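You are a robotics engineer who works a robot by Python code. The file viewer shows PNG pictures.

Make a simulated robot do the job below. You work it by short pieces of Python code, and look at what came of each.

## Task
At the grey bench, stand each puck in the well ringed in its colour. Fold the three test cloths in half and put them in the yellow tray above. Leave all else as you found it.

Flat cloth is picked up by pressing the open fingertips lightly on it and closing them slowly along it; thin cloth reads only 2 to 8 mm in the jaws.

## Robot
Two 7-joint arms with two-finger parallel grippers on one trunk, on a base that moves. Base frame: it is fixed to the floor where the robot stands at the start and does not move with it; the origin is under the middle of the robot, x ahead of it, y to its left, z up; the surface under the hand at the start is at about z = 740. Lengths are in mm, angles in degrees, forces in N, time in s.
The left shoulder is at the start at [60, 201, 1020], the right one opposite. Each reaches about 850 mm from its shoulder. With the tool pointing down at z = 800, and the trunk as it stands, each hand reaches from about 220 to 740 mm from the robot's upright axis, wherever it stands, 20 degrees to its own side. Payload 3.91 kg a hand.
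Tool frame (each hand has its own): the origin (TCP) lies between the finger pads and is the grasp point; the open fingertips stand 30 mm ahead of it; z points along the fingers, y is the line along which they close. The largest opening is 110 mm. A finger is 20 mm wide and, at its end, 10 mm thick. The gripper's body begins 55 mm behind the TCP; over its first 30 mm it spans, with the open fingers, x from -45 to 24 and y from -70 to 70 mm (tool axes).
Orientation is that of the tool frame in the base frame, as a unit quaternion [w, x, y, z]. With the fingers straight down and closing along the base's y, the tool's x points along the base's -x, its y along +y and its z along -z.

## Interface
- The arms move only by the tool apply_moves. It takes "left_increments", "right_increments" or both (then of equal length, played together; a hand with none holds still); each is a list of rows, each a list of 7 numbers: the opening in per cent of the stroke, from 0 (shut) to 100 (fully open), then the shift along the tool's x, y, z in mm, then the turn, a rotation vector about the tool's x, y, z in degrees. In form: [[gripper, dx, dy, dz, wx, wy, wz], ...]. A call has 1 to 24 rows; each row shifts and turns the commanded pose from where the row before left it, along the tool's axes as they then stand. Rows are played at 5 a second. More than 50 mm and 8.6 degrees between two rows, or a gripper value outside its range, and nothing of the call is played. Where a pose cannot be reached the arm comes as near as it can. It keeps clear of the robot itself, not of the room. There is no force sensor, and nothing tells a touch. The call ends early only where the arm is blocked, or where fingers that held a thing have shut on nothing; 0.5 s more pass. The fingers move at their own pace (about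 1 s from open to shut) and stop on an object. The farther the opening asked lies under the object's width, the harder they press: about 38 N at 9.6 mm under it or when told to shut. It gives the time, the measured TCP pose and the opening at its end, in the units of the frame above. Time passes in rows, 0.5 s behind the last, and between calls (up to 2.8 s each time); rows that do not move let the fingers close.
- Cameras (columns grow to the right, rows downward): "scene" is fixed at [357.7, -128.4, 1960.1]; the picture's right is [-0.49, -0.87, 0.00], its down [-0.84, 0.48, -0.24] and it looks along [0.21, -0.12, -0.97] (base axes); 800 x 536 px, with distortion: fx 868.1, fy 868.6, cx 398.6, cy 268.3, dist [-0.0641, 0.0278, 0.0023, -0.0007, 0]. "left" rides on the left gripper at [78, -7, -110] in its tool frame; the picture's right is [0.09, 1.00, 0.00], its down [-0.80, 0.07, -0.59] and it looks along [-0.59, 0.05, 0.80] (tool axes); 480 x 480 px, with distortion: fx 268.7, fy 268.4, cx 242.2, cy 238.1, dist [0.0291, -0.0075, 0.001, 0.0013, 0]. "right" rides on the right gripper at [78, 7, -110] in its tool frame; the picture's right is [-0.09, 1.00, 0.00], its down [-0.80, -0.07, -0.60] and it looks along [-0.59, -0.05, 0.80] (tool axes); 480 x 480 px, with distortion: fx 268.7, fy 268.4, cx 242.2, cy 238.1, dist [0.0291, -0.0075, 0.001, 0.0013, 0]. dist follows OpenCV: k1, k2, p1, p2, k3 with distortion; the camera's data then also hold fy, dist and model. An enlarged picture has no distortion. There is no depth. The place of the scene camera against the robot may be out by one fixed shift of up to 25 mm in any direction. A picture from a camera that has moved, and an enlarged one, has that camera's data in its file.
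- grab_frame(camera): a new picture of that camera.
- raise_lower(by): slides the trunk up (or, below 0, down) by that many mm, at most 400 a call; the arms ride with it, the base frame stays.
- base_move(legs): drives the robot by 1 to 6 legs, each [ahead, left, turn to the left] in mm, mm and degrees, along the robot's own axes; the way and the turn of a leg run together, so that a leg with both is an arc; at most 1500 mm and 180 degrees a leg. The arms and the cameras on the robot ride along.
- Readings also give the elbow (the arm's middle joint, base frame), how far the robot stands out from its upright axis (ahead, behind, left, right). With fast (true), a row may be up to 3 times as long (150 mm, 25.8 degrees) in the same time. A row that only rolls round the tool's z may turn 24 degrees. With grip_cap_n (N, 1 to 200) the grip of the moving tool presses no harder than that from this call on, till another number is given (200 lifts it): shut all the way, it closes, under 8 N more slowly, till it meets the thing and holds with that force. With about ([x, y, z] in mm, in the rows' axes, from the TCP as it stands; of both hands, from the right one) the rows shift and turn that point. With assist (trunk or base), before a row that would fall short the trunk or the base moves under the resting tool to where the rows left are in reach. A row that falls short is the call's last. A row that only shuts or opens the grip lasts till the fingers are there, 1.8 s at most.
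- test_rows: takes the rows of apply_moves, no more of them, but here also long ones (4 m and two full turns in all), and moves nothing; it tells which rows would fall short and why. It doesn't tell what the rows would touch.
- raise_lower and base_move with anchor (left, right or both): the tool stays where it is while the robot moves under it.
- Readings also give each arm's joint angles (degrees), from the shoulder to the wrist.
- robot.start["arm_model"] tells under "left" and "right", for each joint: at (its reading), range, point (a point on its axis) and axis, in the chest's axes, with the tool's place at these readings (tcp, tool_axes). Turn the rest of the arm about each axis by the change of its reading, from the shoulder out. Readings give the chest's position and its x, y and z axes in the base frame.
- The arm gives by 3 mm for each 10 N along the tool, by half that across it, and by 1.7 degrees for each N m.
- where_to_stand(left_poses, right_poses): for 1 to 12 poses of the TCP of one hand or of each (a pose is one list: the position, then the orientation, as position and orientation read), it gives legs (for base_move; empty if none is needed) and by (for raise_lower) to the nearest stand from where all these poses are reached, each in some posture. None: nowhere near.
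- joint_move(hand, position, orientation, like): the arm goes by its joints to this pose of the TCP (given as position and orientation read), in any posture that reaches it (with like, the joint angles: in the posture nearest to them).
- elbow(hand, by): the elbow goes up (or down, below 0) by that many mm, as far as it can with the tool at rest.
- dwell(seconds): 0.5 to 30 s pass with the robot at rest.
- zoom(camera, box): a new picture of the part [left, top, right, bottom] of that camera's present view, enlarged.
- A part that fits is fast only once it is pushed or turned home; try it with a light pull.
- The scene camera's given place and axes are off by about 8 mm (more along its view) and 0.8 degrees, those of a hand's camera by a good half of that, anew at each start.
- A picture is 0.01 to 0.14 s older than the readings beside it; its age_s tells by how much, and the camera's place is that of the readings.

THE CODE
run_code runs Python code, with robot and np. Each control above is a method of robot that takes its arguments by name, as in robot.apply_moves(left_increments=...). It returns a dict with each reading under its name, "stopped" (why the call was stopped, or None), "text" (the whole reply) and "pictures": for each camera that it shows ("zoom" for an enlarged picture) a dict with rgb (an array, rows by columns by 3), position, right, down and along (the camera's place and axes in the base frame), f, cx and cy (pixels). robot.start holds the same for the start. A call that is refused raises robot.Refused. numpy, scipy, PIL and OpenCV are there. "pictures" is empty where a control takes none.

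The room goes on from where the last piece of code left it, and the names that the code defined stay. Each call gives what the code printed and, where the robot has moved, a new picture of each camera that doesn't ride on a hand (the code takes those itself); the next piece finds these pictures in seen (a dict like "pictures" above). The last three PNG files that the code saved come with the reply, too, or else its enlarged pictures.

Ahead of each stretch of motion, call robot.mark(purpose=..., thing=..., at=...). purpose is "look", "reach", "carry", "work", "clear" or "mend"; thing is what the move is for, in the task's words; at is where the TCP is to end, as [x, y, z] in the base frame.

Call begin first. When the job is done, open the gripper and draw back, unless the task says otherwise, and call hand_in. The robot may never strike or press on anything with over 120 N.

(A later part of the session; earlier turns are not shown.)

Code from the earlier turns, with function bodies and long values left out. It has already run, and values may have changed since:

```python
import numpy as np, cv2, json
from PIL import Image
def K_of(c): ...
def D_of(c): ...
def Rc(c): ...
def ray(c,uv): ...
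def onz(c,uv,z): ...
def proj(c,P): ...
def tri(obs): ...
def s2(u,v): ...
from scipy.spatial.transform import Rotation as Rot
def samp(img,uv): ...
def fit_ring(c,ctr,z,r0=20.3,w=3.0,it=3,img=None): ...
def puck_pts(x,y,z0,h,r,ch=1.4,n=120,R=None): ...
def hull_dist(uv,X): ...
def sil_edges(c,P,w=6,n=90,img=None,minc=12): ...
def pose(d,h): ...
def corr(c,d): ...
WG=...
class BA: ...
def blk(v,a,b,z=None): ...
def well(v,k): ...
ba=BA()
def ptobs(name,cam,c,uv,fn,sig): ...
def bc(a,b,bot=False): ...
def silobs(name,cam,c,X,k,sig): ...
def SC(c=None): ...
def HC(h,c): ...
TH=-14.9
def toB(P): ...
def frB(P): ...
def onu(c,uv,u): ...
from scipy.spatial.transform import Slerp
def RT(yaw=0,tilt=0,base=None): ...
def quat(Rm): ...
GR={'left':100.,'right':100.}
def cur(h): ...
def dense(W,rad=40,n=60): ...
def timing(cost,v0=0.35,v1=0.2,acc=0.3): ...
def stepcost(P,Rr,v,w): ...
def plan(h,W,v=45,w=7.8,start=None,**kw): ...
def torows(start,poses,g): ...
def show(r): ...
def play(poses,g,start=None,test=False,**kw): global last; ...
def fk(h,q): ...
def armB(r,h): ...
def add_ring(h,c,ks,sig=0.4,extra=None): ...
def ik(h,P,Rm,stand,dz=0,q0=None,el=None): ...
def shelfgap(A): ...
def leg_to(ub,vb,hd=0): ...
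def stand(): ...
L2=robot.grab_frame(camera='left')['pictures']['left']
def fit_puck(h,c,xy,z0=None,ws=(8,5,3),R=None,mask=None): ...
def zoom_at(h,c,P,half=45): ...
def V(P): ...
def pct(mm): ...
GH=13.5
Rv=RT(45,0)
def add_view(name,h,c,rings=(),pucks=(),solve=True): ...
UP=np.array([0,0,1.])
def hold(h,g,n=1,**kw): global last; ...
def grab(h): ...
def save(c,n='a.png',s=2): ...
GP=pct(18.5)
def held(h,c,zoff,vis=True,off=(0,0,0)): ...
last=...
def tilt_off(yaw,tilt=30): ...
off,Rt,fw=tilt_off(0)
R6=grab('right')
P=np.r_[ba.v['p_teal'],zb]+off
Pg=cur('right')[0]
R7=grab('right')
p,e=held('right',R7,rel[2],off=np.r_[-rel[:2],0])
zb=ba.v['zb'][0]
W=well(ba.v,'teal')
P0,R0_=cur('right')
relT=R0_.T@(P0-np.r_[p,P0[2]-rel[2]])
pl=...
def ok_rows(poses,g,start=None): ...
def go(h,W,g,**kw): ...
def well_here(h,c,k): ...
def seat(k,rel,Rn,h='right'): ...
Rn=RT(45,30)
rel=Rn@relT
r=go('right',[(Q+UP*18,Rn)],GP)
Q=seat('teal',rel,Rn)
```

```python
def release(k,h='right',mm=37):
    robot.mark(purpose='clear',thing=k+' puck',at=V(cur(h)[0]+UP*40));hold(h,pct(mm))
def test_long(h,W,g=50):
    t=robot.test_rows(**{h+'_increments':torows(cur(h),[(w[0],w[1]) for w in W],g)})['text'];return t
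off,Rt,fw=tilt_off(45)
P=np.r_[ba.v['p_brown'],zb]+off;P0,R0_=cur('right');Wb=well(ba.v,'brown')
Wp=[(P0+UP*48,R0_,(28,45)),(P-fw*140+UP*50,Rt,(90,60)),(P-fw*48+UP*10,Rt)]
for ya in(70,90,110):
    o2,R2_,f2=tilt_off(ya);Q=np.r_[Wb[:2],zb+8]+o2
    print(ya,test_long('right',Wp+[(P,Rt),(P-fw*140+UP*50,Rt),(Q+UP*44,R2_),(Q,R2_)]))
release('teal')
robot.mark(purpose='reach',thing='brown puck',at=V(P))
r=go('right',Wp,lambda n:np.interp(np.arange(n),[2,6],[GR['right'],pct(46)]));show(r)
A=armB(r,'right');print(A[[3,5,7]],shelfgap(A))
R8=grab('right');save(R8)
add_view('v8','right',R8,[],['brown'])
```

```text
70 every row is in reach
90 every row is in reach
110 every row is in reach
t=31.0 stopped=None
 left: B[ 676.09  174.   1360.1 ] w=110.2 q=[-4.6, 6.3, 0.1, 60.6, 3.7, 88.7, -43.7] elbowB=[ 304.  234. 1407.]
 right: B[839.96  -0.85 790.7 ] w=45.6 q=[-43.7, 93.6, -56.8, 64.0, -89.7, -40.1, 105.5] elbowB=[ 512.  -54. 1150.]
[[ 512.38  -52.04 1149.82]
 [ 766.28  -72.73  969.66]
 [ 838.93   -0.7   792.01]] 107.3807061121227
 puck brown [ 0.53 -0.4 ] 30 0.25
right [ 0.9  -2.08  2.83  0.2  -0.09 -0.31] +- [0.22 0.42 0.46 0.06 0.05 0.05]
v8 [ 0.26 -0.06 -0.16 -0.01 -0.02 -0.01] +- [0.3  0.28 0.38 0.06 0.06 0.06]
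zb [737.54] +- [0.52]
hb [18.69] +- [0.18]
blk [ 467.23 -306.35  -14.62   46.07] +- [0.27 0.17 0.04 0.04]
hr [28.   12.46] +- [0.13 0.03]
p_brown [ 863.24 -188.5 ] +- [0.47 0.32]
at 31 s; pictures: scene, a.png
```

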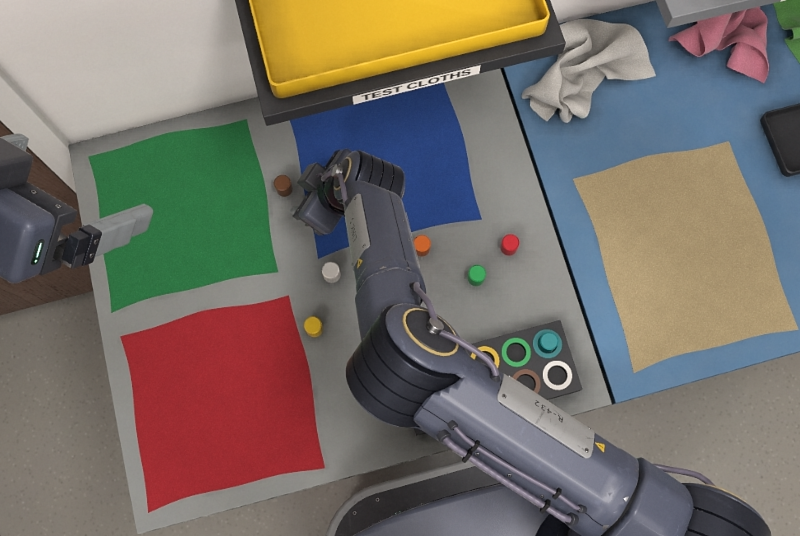

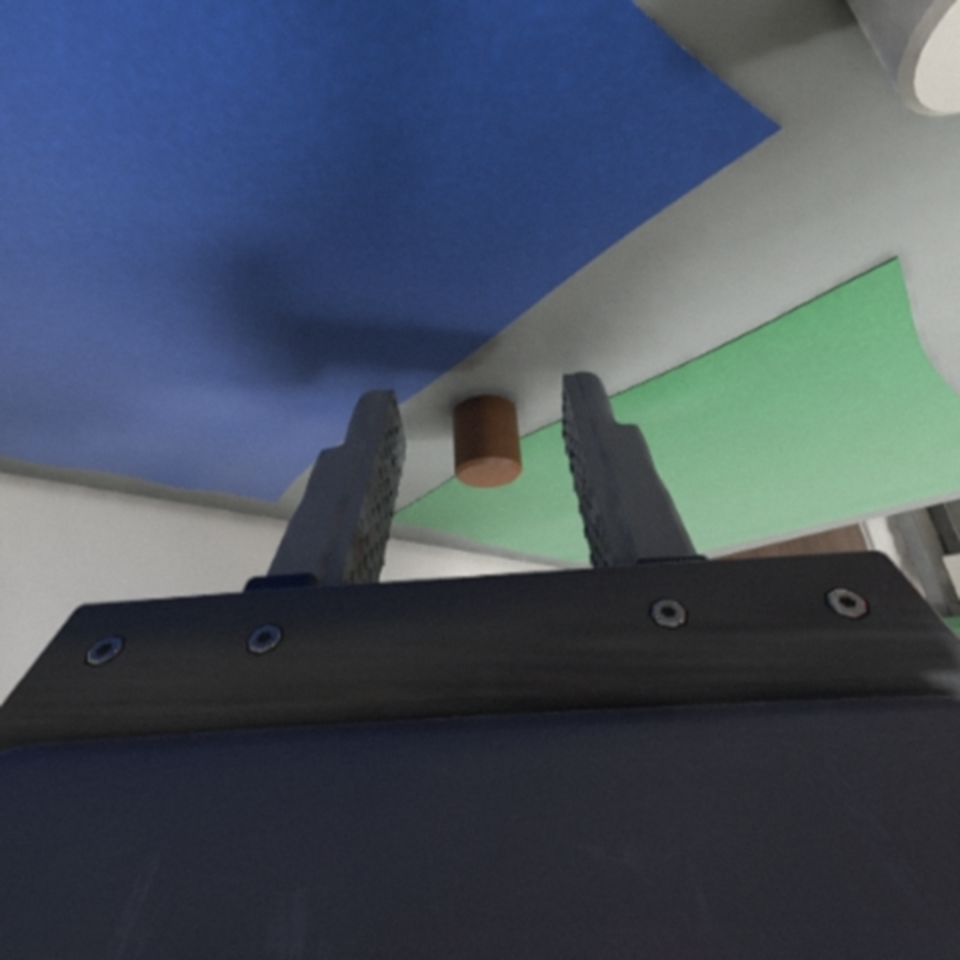

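```python
zb=ba.v['zb'][0]
def grasp(k,P,Rm,h='right',op=46):
    pl=plan(h,[(P,Rm)],v=25);ps={h:pl+[pl[-1]]};gs={h:[pct(op)]*len(pl)+[GP]};ok_rows(ps,gs)
    r=play(ps,gs);print(k,'grasp off',np.array(r[h+'_position'])-P,'w',r[h+'_gripper_width'])
    if not 22<r[h+'_gripper_width']<26: save(grab(h));raise RuntimeError('grip')
    Pg,Rg=cur(h);rel=Pg-np.r_[ba.v['p_'+k],ba.v['zb'][0]];t=Rg.T@rel;t[1]=0
    return t
P=np.r_[ba.v['p_brown'],zb]+off
relT=grasp('brown',P,Rt);print('gap',shelfgap(armB(last,'right')))
Rn=RT(75,30);rel=Rn@relT;Q=np.r_[well(ba.v,'brown')[:2],zb+8]+rel
robot.mark(purpose='carry',thing='brown puck',at=V(Q))
back=frB([-0.75,-0.66,0])
r=go('right',[(P+UP*9+back*6,Rt,(5,10)),(P+UP*54+back*130,RT(48,30),50),(Q+UP*46,Rn,(45,18)),(Q+UP*17,Rn)],GP);show(r)
Q=seat('brown',rel,Rn)
save(grab('right'))
```

```text
brown grasp off [ 0.28 -0.09 -0.07] w 23.8
gap 97.89426204625545
t=36.4 stopped=None
 left: B[ 676.12  173.49 1360.2 ] w=110.2 q=[-4.6, 6.5, 0.1, 60.2, 3.7, 88.9, -43.7] elbowB=[ 305.  233. 1406.]
 right: B[ 503.59 -232.01  803.7 ] w=23.5 q=[-32.5, 78.9, -59.7, 137.3, -69.5, -72.8, -3.6] elbowB=[ 548. -136. 1212.]
numpy/_core/_methods.py:222: RuntimeWarning: Degrees of freedom <= 0 for slice
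  ret = _var(a, axis=axis, dtype=dtype, out=out, ddof=ddof,
numpy/_core/_methods.py:180: RuntimeWarning: invalid value encountered in divide
  arrmean = um.true_divide(arrmean, div, out=arrmean,
numpy/_core/_methods.py:214: RuntimeWarning: invalid value encountered in scalar divide
  ret = ret.dtype.type(ret / rcount)
brown puck-expected [0.57 0.33] fit 1.15 | well seen [-0.17  0.51] 1 | to correct [ 0.13 -0.7 ]
  seated, off [0.37 0.4  0.43] 23.5
at 38 s; pictures: scene, h.png, a.png
```

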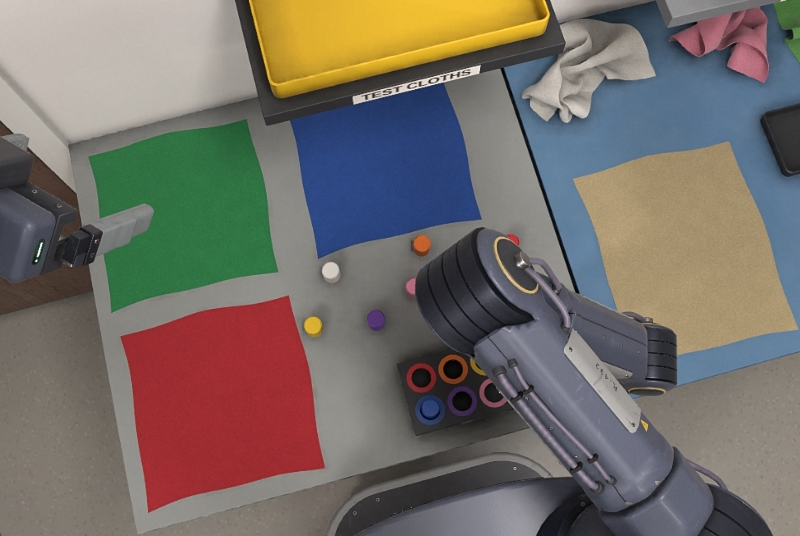

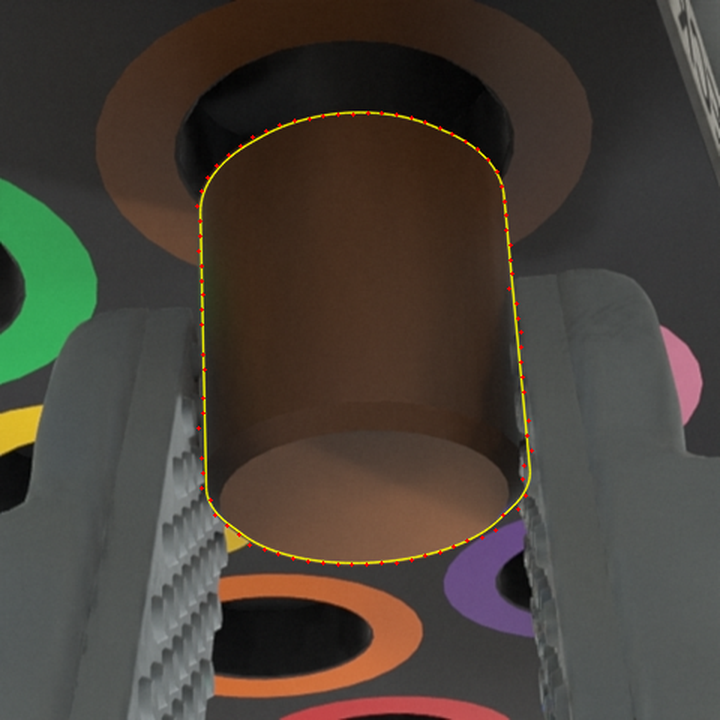

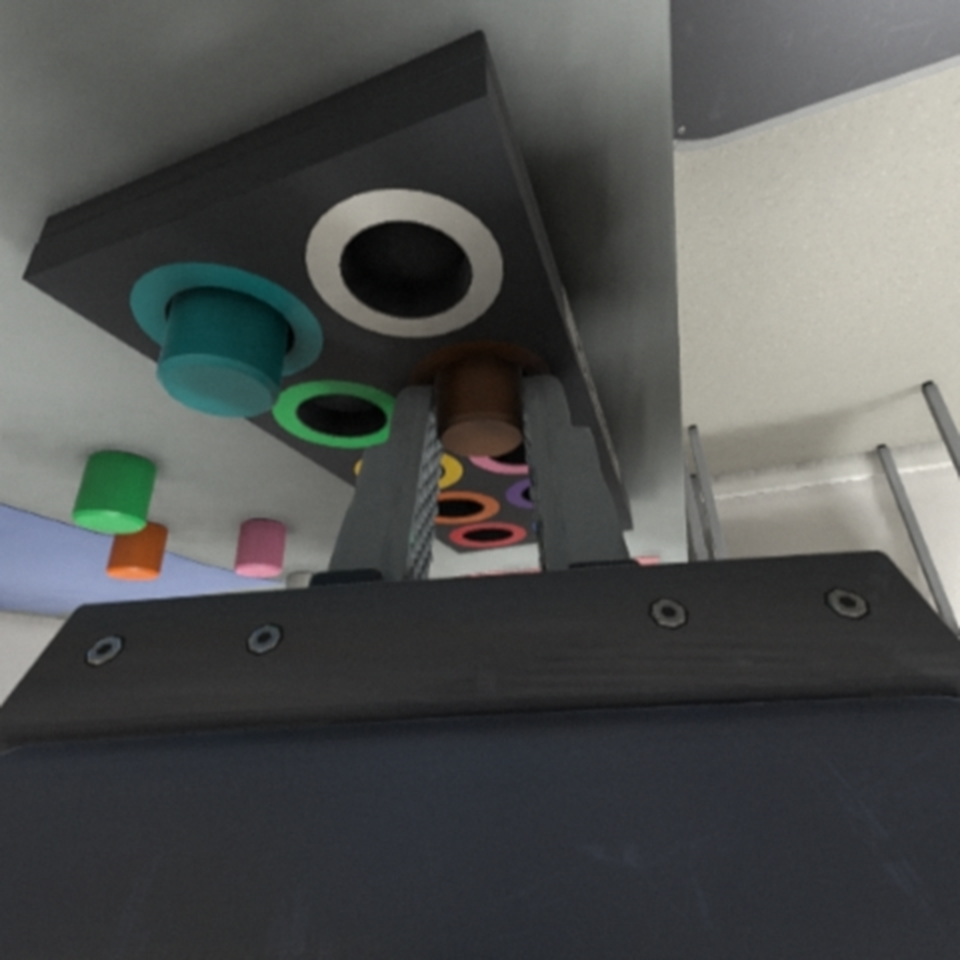

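```python
import warnings;warnings.filterwarnings('ignore')
def cycle(prev,k,h='right',Rm=None):
    Rm=Rv if Rm is None else Rm;zb=ba.v['zb'][0]
    P=np.r_[ba.v['p_'+k],zb+30+GH];P0,R0_=cur(h)
    Wp=[(P0+UP*46,R0_,(24,45)),(P+UP*52,Rm,(45,24)),(P,Rm)]
    Q=np.r_[well(ba.v,k)[:2],zb+8+30+GH]
    t=test_long(h,Wp+[(P+UP*55,Rm),(Q+UP*47,Rm),(Q,Rm)])
    if 'every row is in reach' not in t: raise RuntimeError(t)
    release(prev,h)
    robot.mark(purpose='reach',thing=k+' puck',at=V(P))
    pl=plan(h,Wp,v1=0.15,acc=0.25);n=len(pl);g=list(np.interp(np.arange(n),[2,4],[GR[h],pct(46)]))
    r=play({h:pl+[pl[-1]]},{h:g+[GP]});print(k,'grasp off',np.array(r[h+'_position'])-P,'w',r[h+'_gripper_width'],r[h+'_joint angles'])
    if not 22<r[h+'_gripper_width']<26 or np.linalg.norm(np.array(r[h+'_position'])-P)>2.5: save(grab(h));raise RuntimeError('grip')
    Pg,Rg=cur(h);t=Rg.T@(Pg-np.r_[ba.v['p_'+k],zb]);t[1]=0;rel=Rm@t;Q=np.r_[well(ba.v,k)[:2],zb+8]+rel
    robot.mark(purpose='carry',thing=k+' puck',at=V(Q))
    r=go(h,[(Pg+UP*55,Rm,(26,40)),(Q+UP*47,Rm,(40,18)),(Q+UP*17,Rm)],GP)
    seat(k,rel,Rm,h);return grab(h)
c1=cycle('brown','green');show(last)
c2=cycle('green','red');show(last)
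Image.fromarray(np.hstack([c1['rgb'],c2['rgb']])).resize((1600,800),Image.LANCZOS).save('a.png')
```

```text
green grasp off [-0.4  -0.12 -0.74] w 23.8 [-49.9, 91.0, -67.4, 98.2, -101.8, -53.5, 94.0]
green puck-expected [-0.95 -1.14] fit 1.18 | well seen [-0.29 -0.61] 3 | to correct [0.86 0.4 ]
  seated, off [0.24 0.7  0.  ] 23.8
t=44.5 stopped=None
 left: B[ 676.19  174.02 1360.  ] w=110.2 q=[-4.6, 6.5, 0.1, 60.4, 3.8, 88.7, -43.8] elbowB=[ 304.  233. 1406.]
 right: B[ 553.71 -220.85  788.5 ] w=23.8 q=[-57.5, 86.0, -61.9, 124.3, -86.2, -46.7, 71.8] elbowB=[ 449.  -22. 1209.]
red grasp off [ 0.03 -0.22  0.16] w 23.8 [-39.7, 89.2, -70.0, 92.6, -104.4, -54.9, 89.3]
red puck-expected [-0.06 -0.74] fit 0.99 | well seen [-0.08 -0.79] 3 | to correct [-0.08 -0.77]
  seated, off [ 0.18 -0.13 -0.  ] 23.8
t=52.2 stopped=None
 left: B[ 676.07  174.09 1360.1 ] w=110.2 q=[-4.6, 6.5, 0.1, 60.4, 3.7, 88.7, -43.7] elbowB=[ 305.  233. 1406.]
 right: B[553.05 -83.81 789.4 ] w=23.8 q=[-77.2, 91.6, -58.4, 113.3, -94.7, -50.6, 106.3] elbowB=[ 343.   31. 1194.]
at 52 s; pictures: scene, h.png, a.png
```

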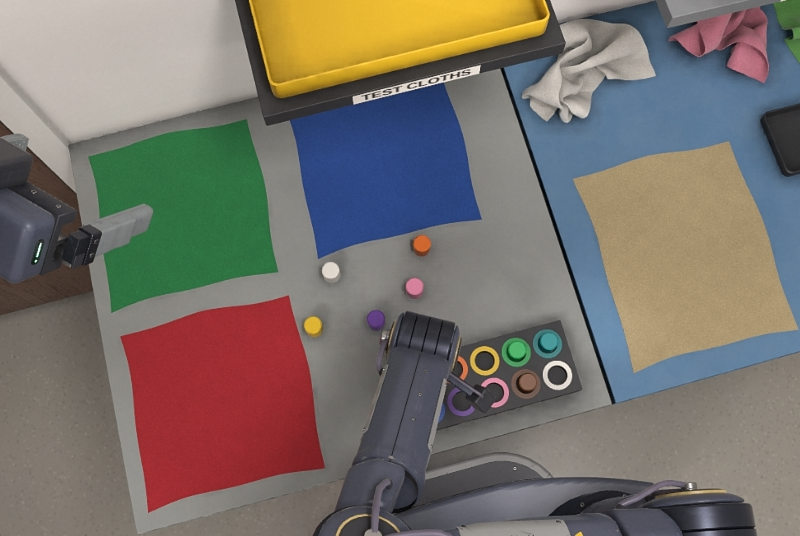

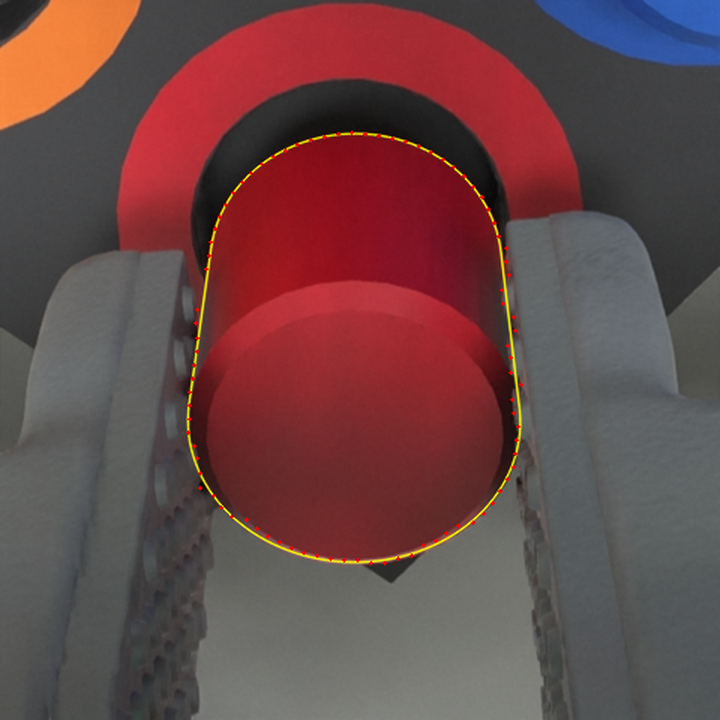

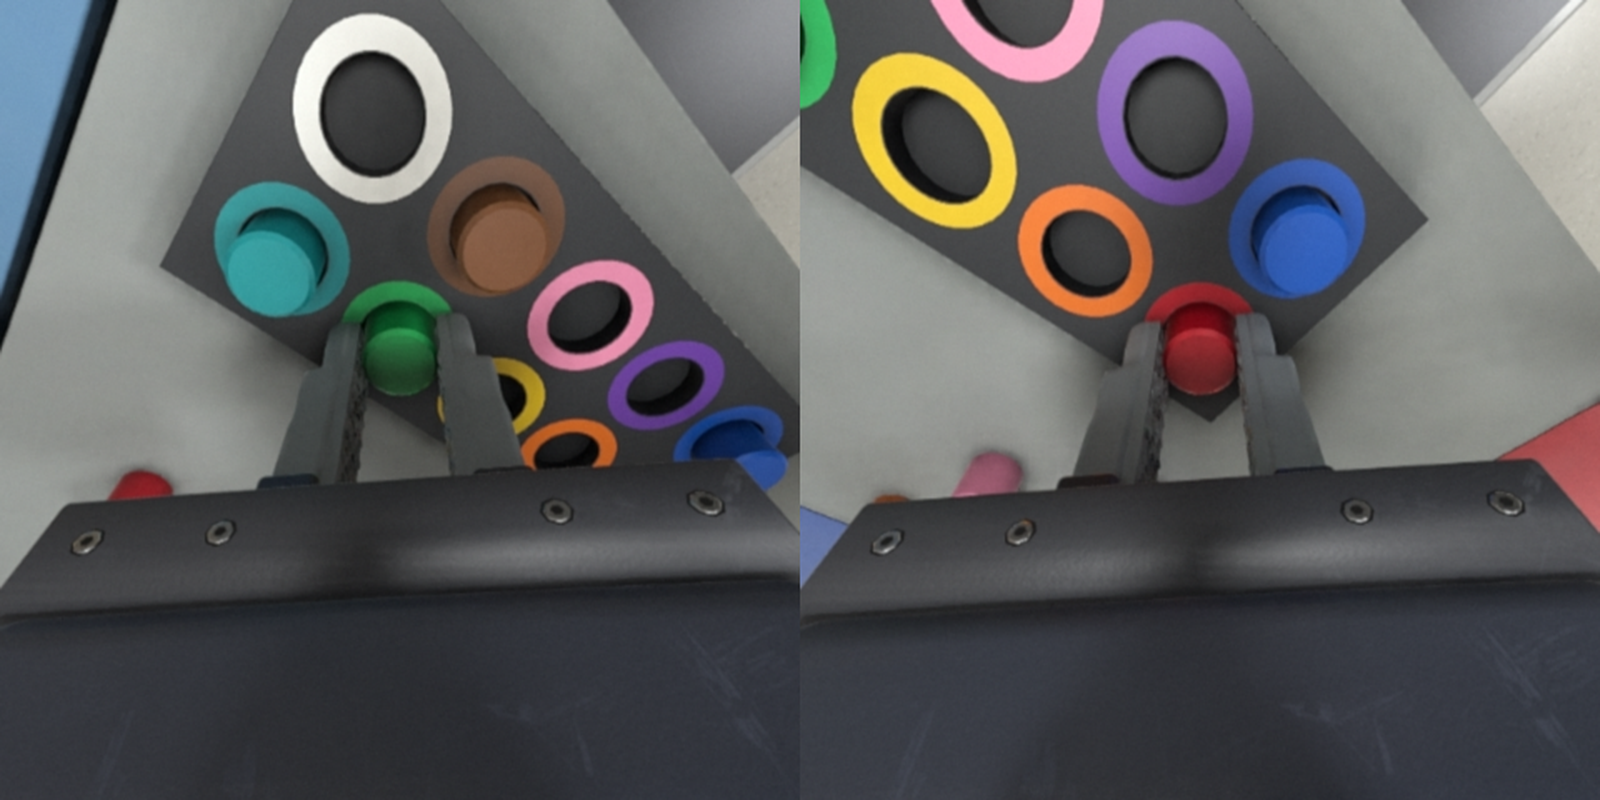

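```python
st=stand();dzT=last['chest position'][2]-1019.7;print(st,dzT)
def sim_joint(h,qa,qb,st,dz):
    Rh=Rot.from_euler('z',TH+st[2],degrees=True).as_matrix();o=frB([st[0],st[1],1019.7+dz])
    for t in np.linspace(0,1,9):
        p,tc,R_=fk(h,qa+(qb-qa)*t);f=lambda x:toB(x@Rh.T+o).round()
        print(' ',round(t,2),'tip',f(tc+R_@[0,0,30]),'cam',f(tc+R_@[95,0,-110]),'wrist',f(p[5]),'elbow',f(p[3]))
P0,_=cur('right')
qa,e,A=ik('right',toB(P0+UP*75),Rv,st,dzT,q0=last['right_joint angles']);print(qa,e)
Pn=np.r_[ba.v['p_pink'],zb+30+GH]
qb,e,A=ik('right',toB(Pn+UP*85),Rv,st,dzT,q0=[-10,50,10,100,-45,40,10]);print(qb,e,A[3])
sim_joint('right',qa,qb,st,dzT)
```

```text
(np.float64(210.1384524780102), np.float64(-79.23055465000262), 0.40000000000000036) 70.09999999999991
[ -78.18   75.76  -60.02  116.09 -113.08  -47.99  115.36] 0.0011318678481023517
[-12.6   56.08  10.69  93.64 -40.45  45.68   7.1 ] 0.0004153436830792668 [ 543.14 -284.39 1288.99]
  0.0 tip [553. -84. 834.] cam [ 486. -151.  974.] wrist [ 553.  -84. 1069.] elbow [ 335.   -6. 1278.]
  0.12 tip [590. -56. 812.] cam [ 516. -145.  935.] wrist [ 566.  -84. 1044.] elbow [ 378.  -26. 1286.]
  0.25 tip [628. -39. 799.] cam [ 542. -137.  907.] wrist [ 578.  -83. 1024.] elbow [ 419.  -52. 1291.]
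  0.38 tip [662. -35. 794.] cam [ 564. -133.  892.] wrist [ 589.  -80. 1013.] elbow [ 455.  -83. 1294.]
  0.5 tip [689. -43. 793.] cam [ 582. -133.  888.] wrist [ 602.  -78. 1009.] elbow [ 485. -118. 1295.]
  0.62 tip [704. -61. 796.] cam [ 593. -139.  896.] wrist [ 618.  -78. 1014.] elbow [ 509. -157. 1295.]
  0.75 tip [707. -81. 802.] cam [ 600. -148.  915.] wrist [ 636.  -82. 1026.] elbow [ 527. -199. 1294.]
  0.88 tip [698. -98. 814.] cam [ 606. -160.  942.] wrist [ 658.  -91. 1045.] elbow [ 539. -242. 1292.]
  1.0 tip [ 680. -108.  836.] cam [ 613. -175.  976.] wrist [ 680. -108. 1071.] elbow [ 543. -284. 1289.]
at 52 s; pictures: none, as the robot has not moved
```

```python
release('red')
go('right',[(cur('right')[0]+UP*85,Rv)],pct(37))
qb,e,A=ik('right',toB(Pn+UP*90),Rv,st,dzT,q0=[-10,50,12,100,-45,40,10])
robot.mark(purpose='reach',thing='pink puck',at=V(Pn))
last=robot.joint_move(hand='right',position=V(Pn+UP*90),orientation=V(quat(Rv)),like=V(qb));show(last)
save(grab('right'))
```

```text
t=58.2 stopped=None
 left: B[ 676.07  173.68 1360.3 ] w=110.2 q=[-4.6, 6.4, 0.1, 60.3, 3.7, 88.8, -43.7] elbowB=[ 304.  233. 1406.]
 right: B[ 680.4  -108.19  871.7 ] w=36.7 q=[-13.0, 55.1, 11.3, 93.9, -40.4, 46.5, 7.6] elbowB=[ 539. -288. 1292.]
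at 58 s; pictures: scene, a.png
```

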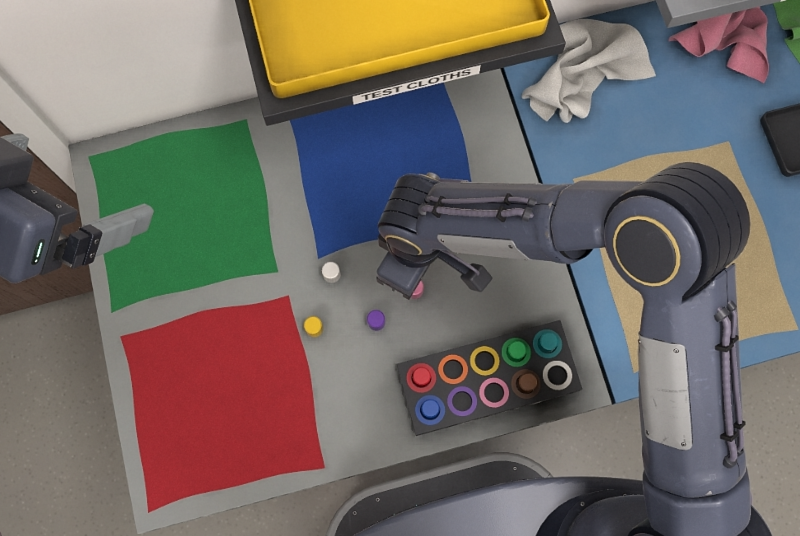

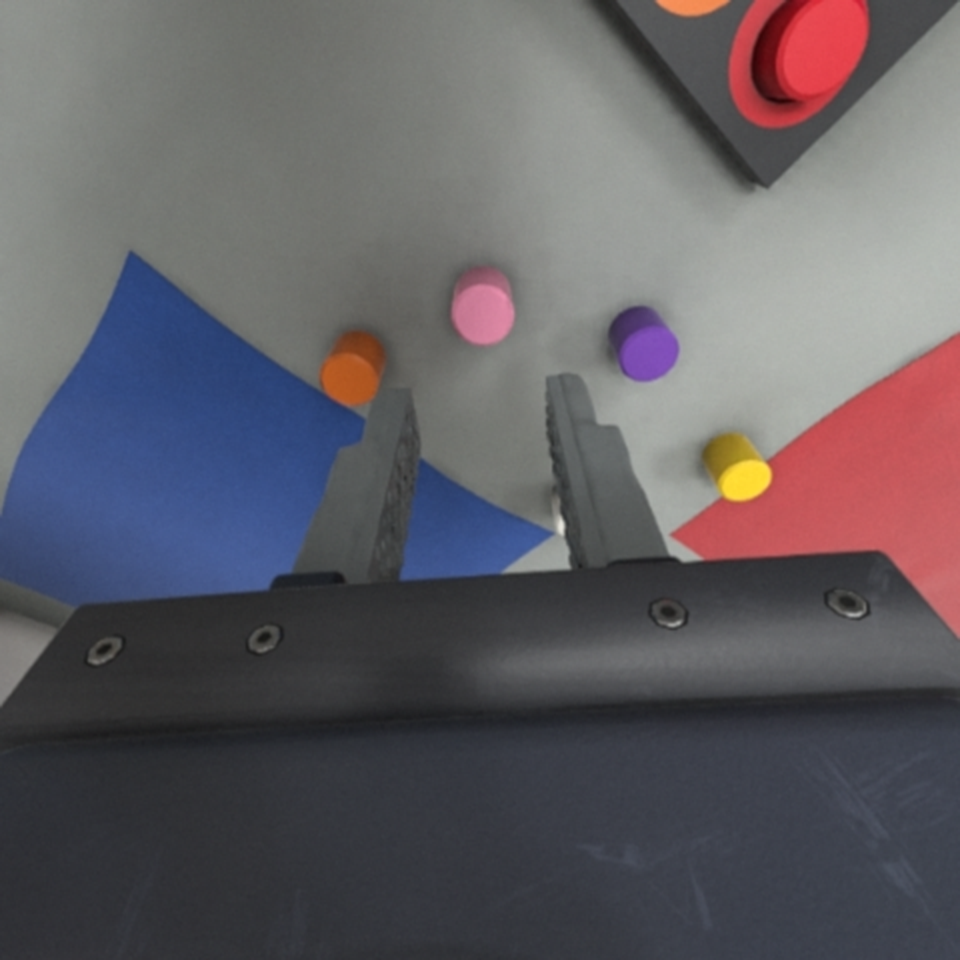

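```python
R9=grab('right');add_view('v9','right',R9,[],['pink','purple','yellow','orange'])
zb=ba.v['zb'][0];k='pink';P=np.r_[ba.v['p_'+k],zb+30+GH]
pl=plan('right',[(np.r_[P[:2],P[2]+45],Rv,10),(P,Rv)],v1=0.15,acc=0.25)
r=play({'right':pl+[pl[-1]]},{'right':[pct(44)]*len(pl)+[GP]});print(np.array(r['right_position'])-P,r['right_gripper_width'])
assert 22<r['right_gripper_width']<26
Pg,Rg=cur('right');t=Rg.T@(Pg-np.r_[ba.v['p_'+k],zb]);t[1]=0;rel=Rv@t;Q=np.r_[well(ba.v,k)[:2],zb+8]+rel
robot.mark(purpose='carry',thing=k+' puck',at=V(Q))
go('right',[(Pg+UP*55,Rv,(26,40)),(Q+UP*47,Rv,(40,18)),(Q+UP*17,Rv)],GP);seat(k,rel,Rv);c1=grab('right');show(last)
c2=cycle('pink','orange');show(last)
Image.fromarray(np.hstack([c1['rgb'],c2['rgb']])).resize((1600,800),Image.LANCZOS).save('a.png')
```

```text
puck pink [-0.48 -0.14] 28 0.26
 puck purple [-0.25 -0.02] 27 0.16
 puck yellow [-0.12  0.55] 24 0.25
 puck orange [-0.07 -0.  ] 27 0.28
right [ 0.94 -1.96  2.85  0.17 -0.08 -0.31] +- [0.21 0.42 0.45 0.06 0.05 0.05]
v9 [ 0.01  0.19  0.33 -0.03  0.02  0.01] +- [0.25 0.25 0.28 0.05 0.05 0.05]
zb [737.57] +- [0.52]
hb [18.69] +- [0.17]
blk [ 467.17 -306.38  -14.62   46.07] +- [0.26 0.17 0.04 0.04]
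hr [28.01 12.43] +- [0.12 0.02]
p_pink [ 629.43 -279.62] +- [0.31 0.21]
p_purple [ 616.01 -208.8 ] +- [0.28 0.21]
p_yellow [ 651.95 -127.07] +- [0.31 0.23]
p_orange [ 679.7  -320.76] +- [0.35 0.24]
[-0.23  0.52 -0.67] 23.8
pink puck-expected [ 0.15 -0.62] fit 1.15 | well seen [ 0.1  -0.28] 1 | to correct [-0.28  0.56]
  seated, off [0.08 0.54 0.  ] 23.8
t=64.1 stopped=None
 left: B[ 676.17  173.71 1360.1 ] w=110.2 q=[-4.6, 6.5, 0.1, 60.4, 3.8, 88.7, -43.8] elbowB=[ 304.  233. 1406.]
 right: B[ 507.   -175.22  788.6 ] w=23.8 q=[-36.3, 60.5, -21.4, 129.9, -60.8, -0.3, 40.2] elbowB=[ 506. -174. 1306.]
orange grasp off [ 0.2  -0.34 -0.17] w 23.8 [-5.7, 69.7, 9.8, 79.1, -43.8, 44.2, 0.4]
orange puck-expected [ 0.51 -0.48] fit 1.29 | well seen [ 0.07 -0.21] 3 | to correct [-0.11  1.72]
  seated, off [-0.29  0.88  0.2 ] 23.8
t=71.5 stopped=None
 left: B[ 676.2   173.61 1360.1 ] w=110.2 q=[-4.6, 6.4, 0.1, 60.5, 3.8, 88.7, -43.8] elbowB=[ 304.  233. 1407.]
 right: B[ 552.  -128.9  789.3] w=23.8 q=[-25.0, 59.7, -4.3, 118.3, -56.3, 17.7, 34.2] elbowB=[ 533. -223. 1292.]
at 72 s; pictures: scene, h.png, a.png
```

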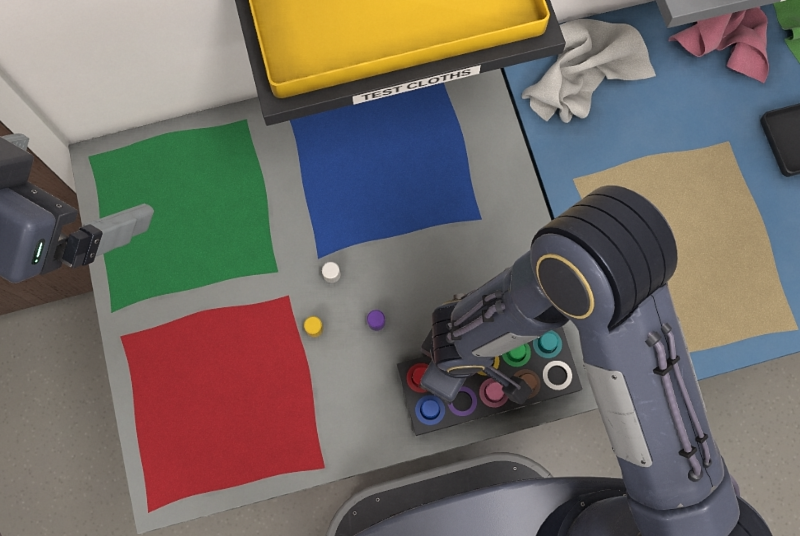

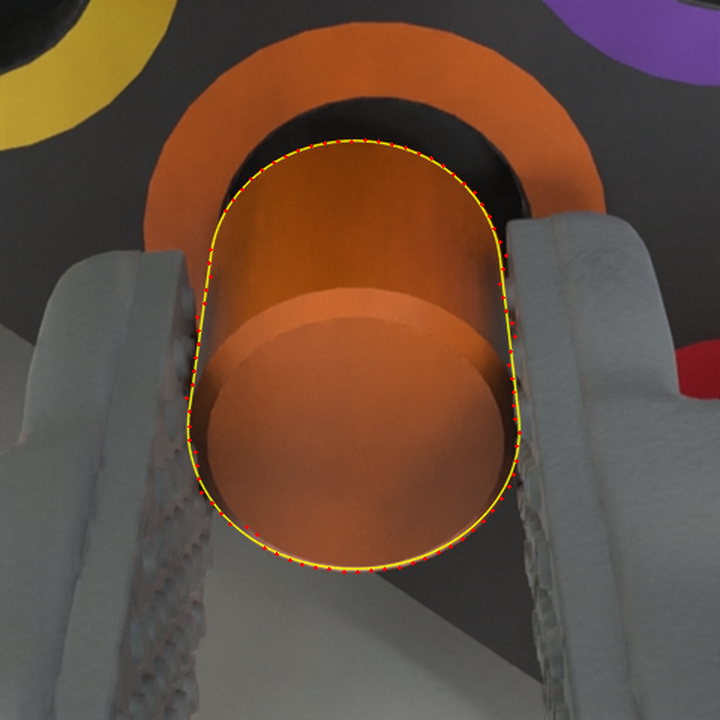

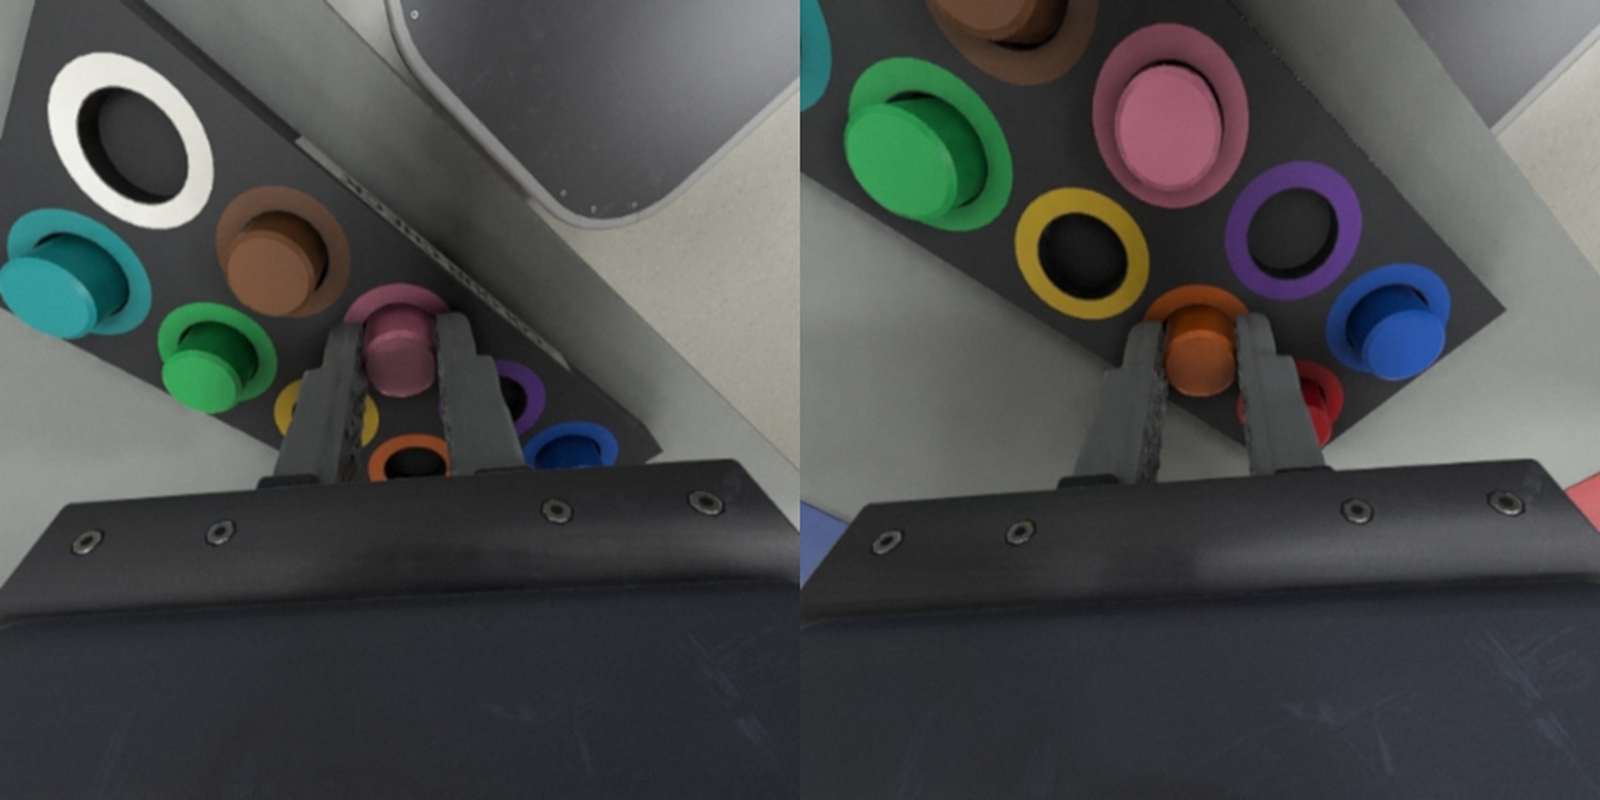

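```python
c1=cycle('orange','white');show(last)
c2=cycle('white','yellow');show(last)
c3=cycle('yellow','purple');show(last)
Image.fromarray(np.hstack([c1['rgb'],c2['rgb'],c3['rgb']])).save('a.png')
```

```text
white grasp off [-0.55  2.01 -0.77] w 23.5 [-20.2, 80.9, 11.7, 63.6, -39.9, 51.9, 7.6]
white puck-expected [ 0.25 -0.45] fit 1.25 | well seen [0. 0.] 0 | to correct [0.11 1.83]
  seated, off [ 0.79 -0.23  0.49] 23.5
t=79.5 stopped=None
 left: B[ 676.15  173.39 1360.1 ] w=110.2 q=[-4.6, 6.4, 0.1, 60.5, 3.8, 88.6, -43.8] elbowB=[ 304.  233. 1407.]
 right: B[ 508.4  -267.57  789.  ] w=23.5 q=[-28.3, 58.9, -35.6, 133.7, -65.8, -11.1, 28.0] elbowB=[ 524. -211. 1301.]
yellow grasp off [-0.15  0.87 -0.07] w 23.8 [-26.3, 79.3, 13.0, 73.9, -43.2, 46.9, 20.6]
yellow puck-expected [ 0.16 -0.39] fit 1.38 | well seen [-0.12  0.12] 1 | to correct [0.74 0.51]
  seated, off [0.66 0.09 0.8 ] 23.8
t=87.5 stopped=None
 left: B[ 676.12  173.49 1360.1 ] w=110.2 q=[-4.6, 6.4, 0.1, 60.5, 3.8, 88.7, -43.8] elbowB=[ 304.  233. 1407.]
 right: B[ 553.79 -174.88  790.  ] w=23.8 q=[-19.0, 56.7, -6.3, 121.8, -63.7, 15.9, 34.4] elbowB=[ 536. -258. 1296.]
purple grasp off [0.89 0.2  0.83] w 23.8 [-19.7, 70.4, 8.9, 90.2, -46.8, 38.1, 20.8]
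purple puck-expected [ 0.52 -0.4 ] fit 0.97 | well seen [ 0.33 -0.23] 1 | to correct [0.8  1.16]
  seated, off [ 0.6   0.14 -0.1 ] 23.8
t=94.6 stopped=None
 left: B[ 676.12  173.9  1360.2 ] w=110.2 q=[-4.6, 6.5, 0.1, 60.4, 3.8, 88.7, -43.8] elbowB=[ 304.  233. 1406.]
 right: B[ 507.86 -129.05  790.  ] w=23.8 q=[-36.3, 60.8, -11.9, 125.9, -63.2, 8.0, 48.5] elbowB=[ 507. -174. 1305.]
at 95 s; pictures: scene, h.png, a.png
```

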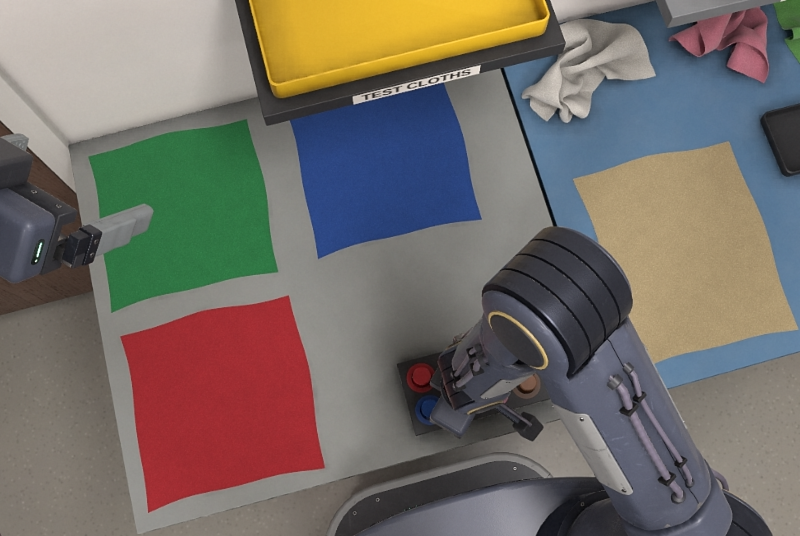

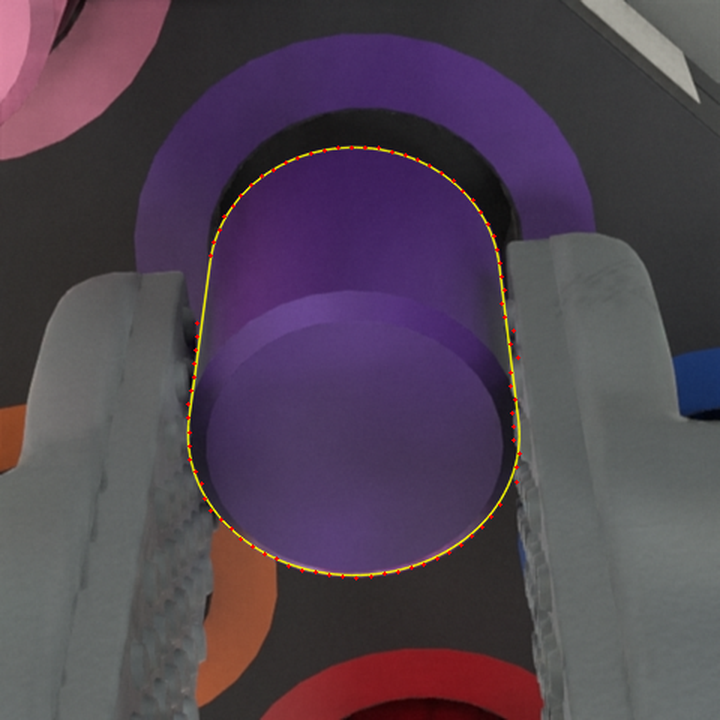

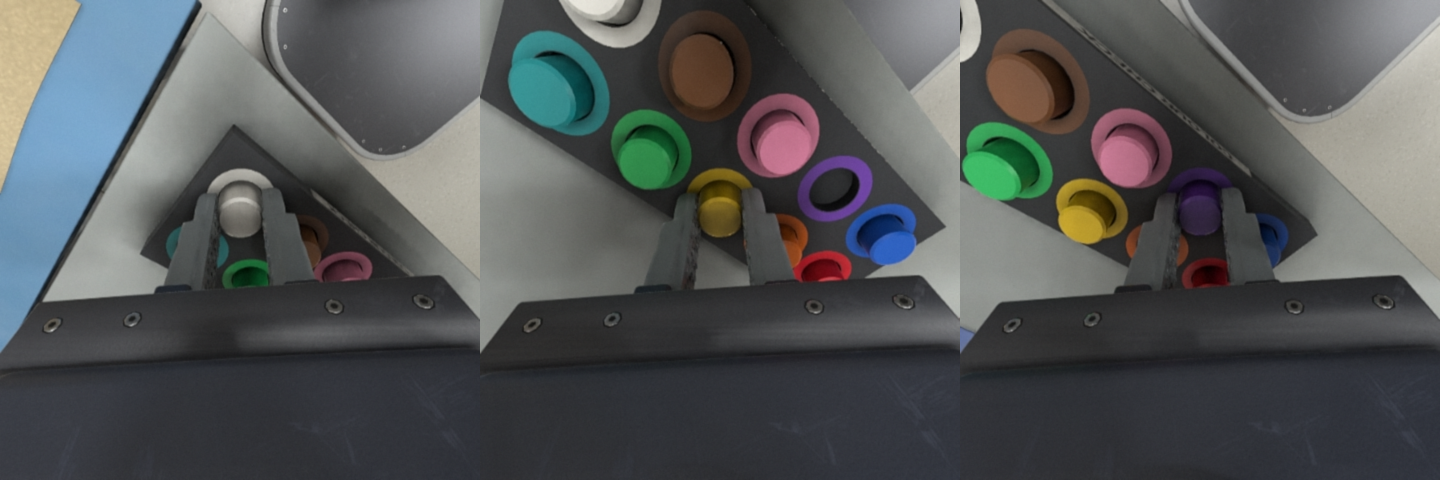

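```python
zb=ba.v['zb'][0]
def rectify(c,u0,u1,v0,v1,z,s=2):
    """top view in bench axes: up = +u, left = +v"""
    U=np.arange(u1,u0,-1/s);Vv=np.arange(v1,v0,-1/s);uu,vv=np.meshgrid(U,Vv,indexing='ij')
    P=frB(np.stack([uu,vv,np.full(uu.shape,z)],-1).reshape(-1,3));uv=proj(c,P)
    front=((P-c['position'])@Rc(c)[2])>1;q=(P-c['position'])@Rc(c).T;front&=np.hypot(q[:,0],q[:,1])<1.45*q[:,2];uv[~front]=-10
    uv=uv.reshape(*uu.shape,2).astype(np.float32)
    return cv2.remap(c['rgb'],uv[...,0],uv[...,1],cv2.INTER_CUBIC),U,Vv
def cmask(im,col):
    h=cv2.cvtColor(im,cv2.COLOR_RGB2HSV).astype(int);H,S_,V_=h[...,0],h[...,1],h[...,2]
    m={'red':((H<6)|(H>170))&(S_>100),'green':(H>50)&(H<82)&(S_>75),'blue':(H>103)&(H<125)&(S_>95)}[col]&(V_>25)
    n,lab,stt,_=cv2.connectedComponentsWithStats(m.astype(np.uint8))
    return lab==(1+stt[1:,4].argmax()) if n>1 else m
def outline(c,col,box,z):
    im,U,Vv=rectify(c,*box,z);m=cmask(im,col)
    uu,vv=np.meshgrid(U,Vv,indexing='ij');u,v=uu[m],vv[m]
    print(col,'area',m.sum()/4,'centre',u.mean().round(1),v.mean().round(1))
    cs=[(u[i],v[i]) for i in ((u+v).argmax(),(u-v).argmax(),(-u-v).argmax(),(-u+v).argmax())];print(' corners',cs)
    for vq in np.linspace(v.min()+14,v.max()-14,7):
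        s=abs(v-vq)<1;print(f'  v={vq:.0f}: u {u[s].min():.1f}..{u[s].max():.1f} mid {(u[s].min()+u[s].max())/2:.1f}')
    s=abs(u-u.mean())<10;print('  at mid: v',v[s].min(),v[s].max())
    return u,v
Sc=SC(seen['scene'])
outline(Sc,'red',(440,745,40,350),zb+1.5);outline(Sc,'green',(740,1035,40,350),zb+1.5)
outline(HC('left',L2),'blue',(740,1035,-260,40),zb+1.5)
st=stand()
def RC(h,tilt=0):
    return (Rot.from_euler('z',TH,degrees=True)*Rot.from_euler('y',-tilt,degrees=True)*Rot.from_euler('z',-TH,degrees=True)).as_matrix()@RT(90 if h=='right' else -90,0)
def tcp_from_tip(u,v,z,Rm): return frB([u,v,z])-30*Rm[:,2]
for n,h,tip,ti in (('red','right',(595,95,738),0),('red','left',(595,300,738),0),('in','right',(990,-251,1225),55),('in','left',(990,-45,1225),55),('end','right',(908,-251,1090),30),('end','left',(908,-45,1090),30)):
    Rm=RC(h,ti);q,e,A=ik(h,toB(tcp_from_tip(*tip,Rm)),Rm,st,70,q0=last[h+'_joint angles']);print(n,h,q.round(),round(e,1),'elbow',A[3].round(),'wrist',A[5].round())
```

```text
red area 62023.5 centre 600.6 194.9
 corners [(np.float64(723.5), np.float64(319.0)), (np.float64(720.5), np.float64(71.5)), (np.float64(470.5), np.float64(77.0)), (np.float64(472.5), np.float64(324.5))]
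  v=80: u 470.0..720.5 mid 595.2
  v=118: u 475.0..721.0 mid 598.0
  v=157: u 477.0..726.0 mid 601.5
  v=195: u 476.5..730.5 mid 603.5
  v=234: u 478.5..727.5 mid 603.0
  v=272: u 479.0..724.0 mid 601.5
  v=310: u 474.5..724.0 mid 599.2
  at mid: v 66.0 320.5
green area 58032.75 centre 890.8 190.3
 corners [(np.float64(1013.5), np.float64(319.0)), (np.float64(1010.0), np.float64(72.5)), (np.float64(761.0), np.float64(78.0)), (np.float64(763.5), np.float64(325.5))]
  v=82: u 760.0..1010.5 mid 885.2
  v=120: u 765.0..1011.0 mid 888.0
  v=158: u 767.5..1016.0 mid 891.8
  v=196: u 767.0..1020.0 mid 893.5
  v=235: u 768.5..1018.0 mid 893.2
  v=273: u 769.5..1014.5 mid 892.0
  v=312: u 765.0..1013.5 mid 889.2
  at mid: v 67.5 248.0
blue area 58796.0 centre 891.9 -115.8
 corners [(np.float64(1010.5), np.float64(7.0)), (np.float64(1006.0), np.float64(-233.5)), (np.float64(761.5), np.float64(-230.5)), (np.float64(814.0), np.float64(12.5))]
  v=-227: u 761.0..1006.5 mid 883.8
  v=-189: u 766.0..1007.5 mid 886.8
  v=-152: u 768.5..1013.5 mid 891.0
  v=-114: u 767.5..1017.0 mid 892.2
  v=-77: u 769.0..1016.0 mid 892.5
  v=-39: u 771.5..1013.5 mid 892.5
  v=-2: u 802.0..1011.5 mid 906.8
  at mid: v -240.5 10.0
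red right [-47.  81.  -5.  77. -15.  37. -31.] 0.0 elbow [ 498.  -67. 1221.] wrist [595.  95. 973.]
red left [ 25.  48.  -9. 106. -34.  19. -89.] 0.0 elbow [ 493.  301. 1268.] wrist [595. 300. 973.]
in right [-17.  43. -11.  48. -24.  38. -76.] 0.0 elbow [ 489. -299. 1346.] wrist [ 798. -251. 1360.]
in left [-26.  55.  -1.  36. -43.  49. -58.] 0.0 elbow [ 515.   79. 1315.] wrist [ 798.  -45. 1360.]
end right [-16.  42. -12.  61. -18.  51. -77.] 0.0 elbow [ 488. -304. 1347.] wrist [ 791. -251. 1294.]
end left [-24.  53.   0.  51. -34.  59. -59.] 0.0 elbow [ 512.   94. 1320.] wrist [ 791.  -45. 1294.]
at 95 s; pictures: none, as the robot has not moved
```

```python
def plan_n(h,W,n,start=None,v0=0.35,v1=0.2,acc=0.3,v=45,w=7.8):
    P,Rr,s=dense([start or cur(h)]+list(W));c=np.r_[0,np.cumsum(stepcost(P,Rr,v,w))]
    stp=np.minimum(1,np.minimum(v0+acc*np.arange(n),v1+acc*np.arange(n)[::-1]));t=np.clip(np.cumsum(stp)/stp.sum()*c[-1],0,c[-1])
    Pn=np.stack([np.interp(t,c,P[:,k]) for k in range(3)],1)
    return list(zip(Pn,Slerp(c,Rr)(t).as_matrix()))
def plan_sep(WL,WR,**kw):
    n=max(len(plan('left',WL,**kw)),len(plan('right',WR,**kw)))
    return {'left':plan_n('left',WL,n,**kw),'right':plan_n('right',WR,n,**kw)}
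def plan_sync(WL,WR,v=45,w=7.8,start=None,**kw):
    D={h:dense([(start or {}).get(h) or cur(h)]+list(W)) for h,W in(('left',WL),('right',WR))}
    c=np.r_[0,np.cumsum(np.maximum(*[stepcost(D[h][0],D[h][1],v,w) for h in D]))];t=np.clip(timing(c,**kw),0,c[-1])
    return {h:list(zip(np.stack([np.interp(t,c,D[h][0][:,k]) for k in range(3)],1),Slerp(c,D[h][1])(t).as_matrix())) for h in D}
def go2(ps,gs,tol=3,start=None,**kw):
    if not isinstance(gs,dict):gs={h:gs for h in ps}
    ok_rows(ps,gs,start);r=play(ps,gs,start,**kw)
    es={h:toB(np.array(r[h+'_position'])-ps[h][-1][0]) for h in ps};print('t',r['t'],len(ps['left']),'rows; off',es,'w',r['left_gripper_width'],r['right_gripper_width'])
    if r['stopped'] or max(np.linalg.norm(e) for e in es.values())>tol: show(r);raise RuntimeError('off '+r['text'][-500:])
    return r
def both(n='a.png'):
    a,b=grab('left'),grab('right');Image.fromarray(np.hstack([a['rgb'],b['rgb']])).resize((1600,800),Image.LANCZOS).save(n);return a,b
HH=('left','right');OPC=56
G={'left':tcp_from_tip(600,298,zb,RC('left')),'right':tcp_from_tip(597.5,88,zb,RC('right'))}
P0,R0_=cur('right')
WR=[(P0+UP*48,R0_,(24,45)),(G['right']+UP*60,RC('right'),(50,30)),(G['right']+UP*12,RC('right'))]
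WL=[(G['left']+UP*200+frB([0,10,0]),RC('left'),(150,120)),(G['left']+UP*12,RC('left'))]
ps=plan_sep(WL,WR);n=len(ps['left'])
gs={'left':np.interp(np.arange(n),[0,8],[100,pct(OPC)]),'right':np.interp(np.arange(n),[5,9],[pct(37),pct(OPC)])}
ok_rows(ps,gs)
release('purple')
robot.mark(purpose='reach',thing='red test cloth',at=V(G['right']))
ps=plan_sep(WL,WR);r=go2(ps,gs);show(r);a,b=both()
```

```text
t 99.7 17 rows; off {'left': array([ 0.95, -0.27,  0.73]), 'right': array([-0.92,  0.58, -0.37])} w 56.1 55.8
t=99.7 stopped=None
 left: B[600.95 297.73 780.3 ] w=56.1 q=[20.3, 46.2, -13.8, 106.5, -23.0, 19.7, -98.2] elbowB=[ 495.  282. 1281.]
 right: B[596.58  88.58 779.2 ] w=55.8 q=[-29.6, 81.5, 20.7, 78.7, -53.7, 48.2, -8.5] elbowB=[ 559. -142. 1193.]
at 100 s; pictures: scene, a.png
```

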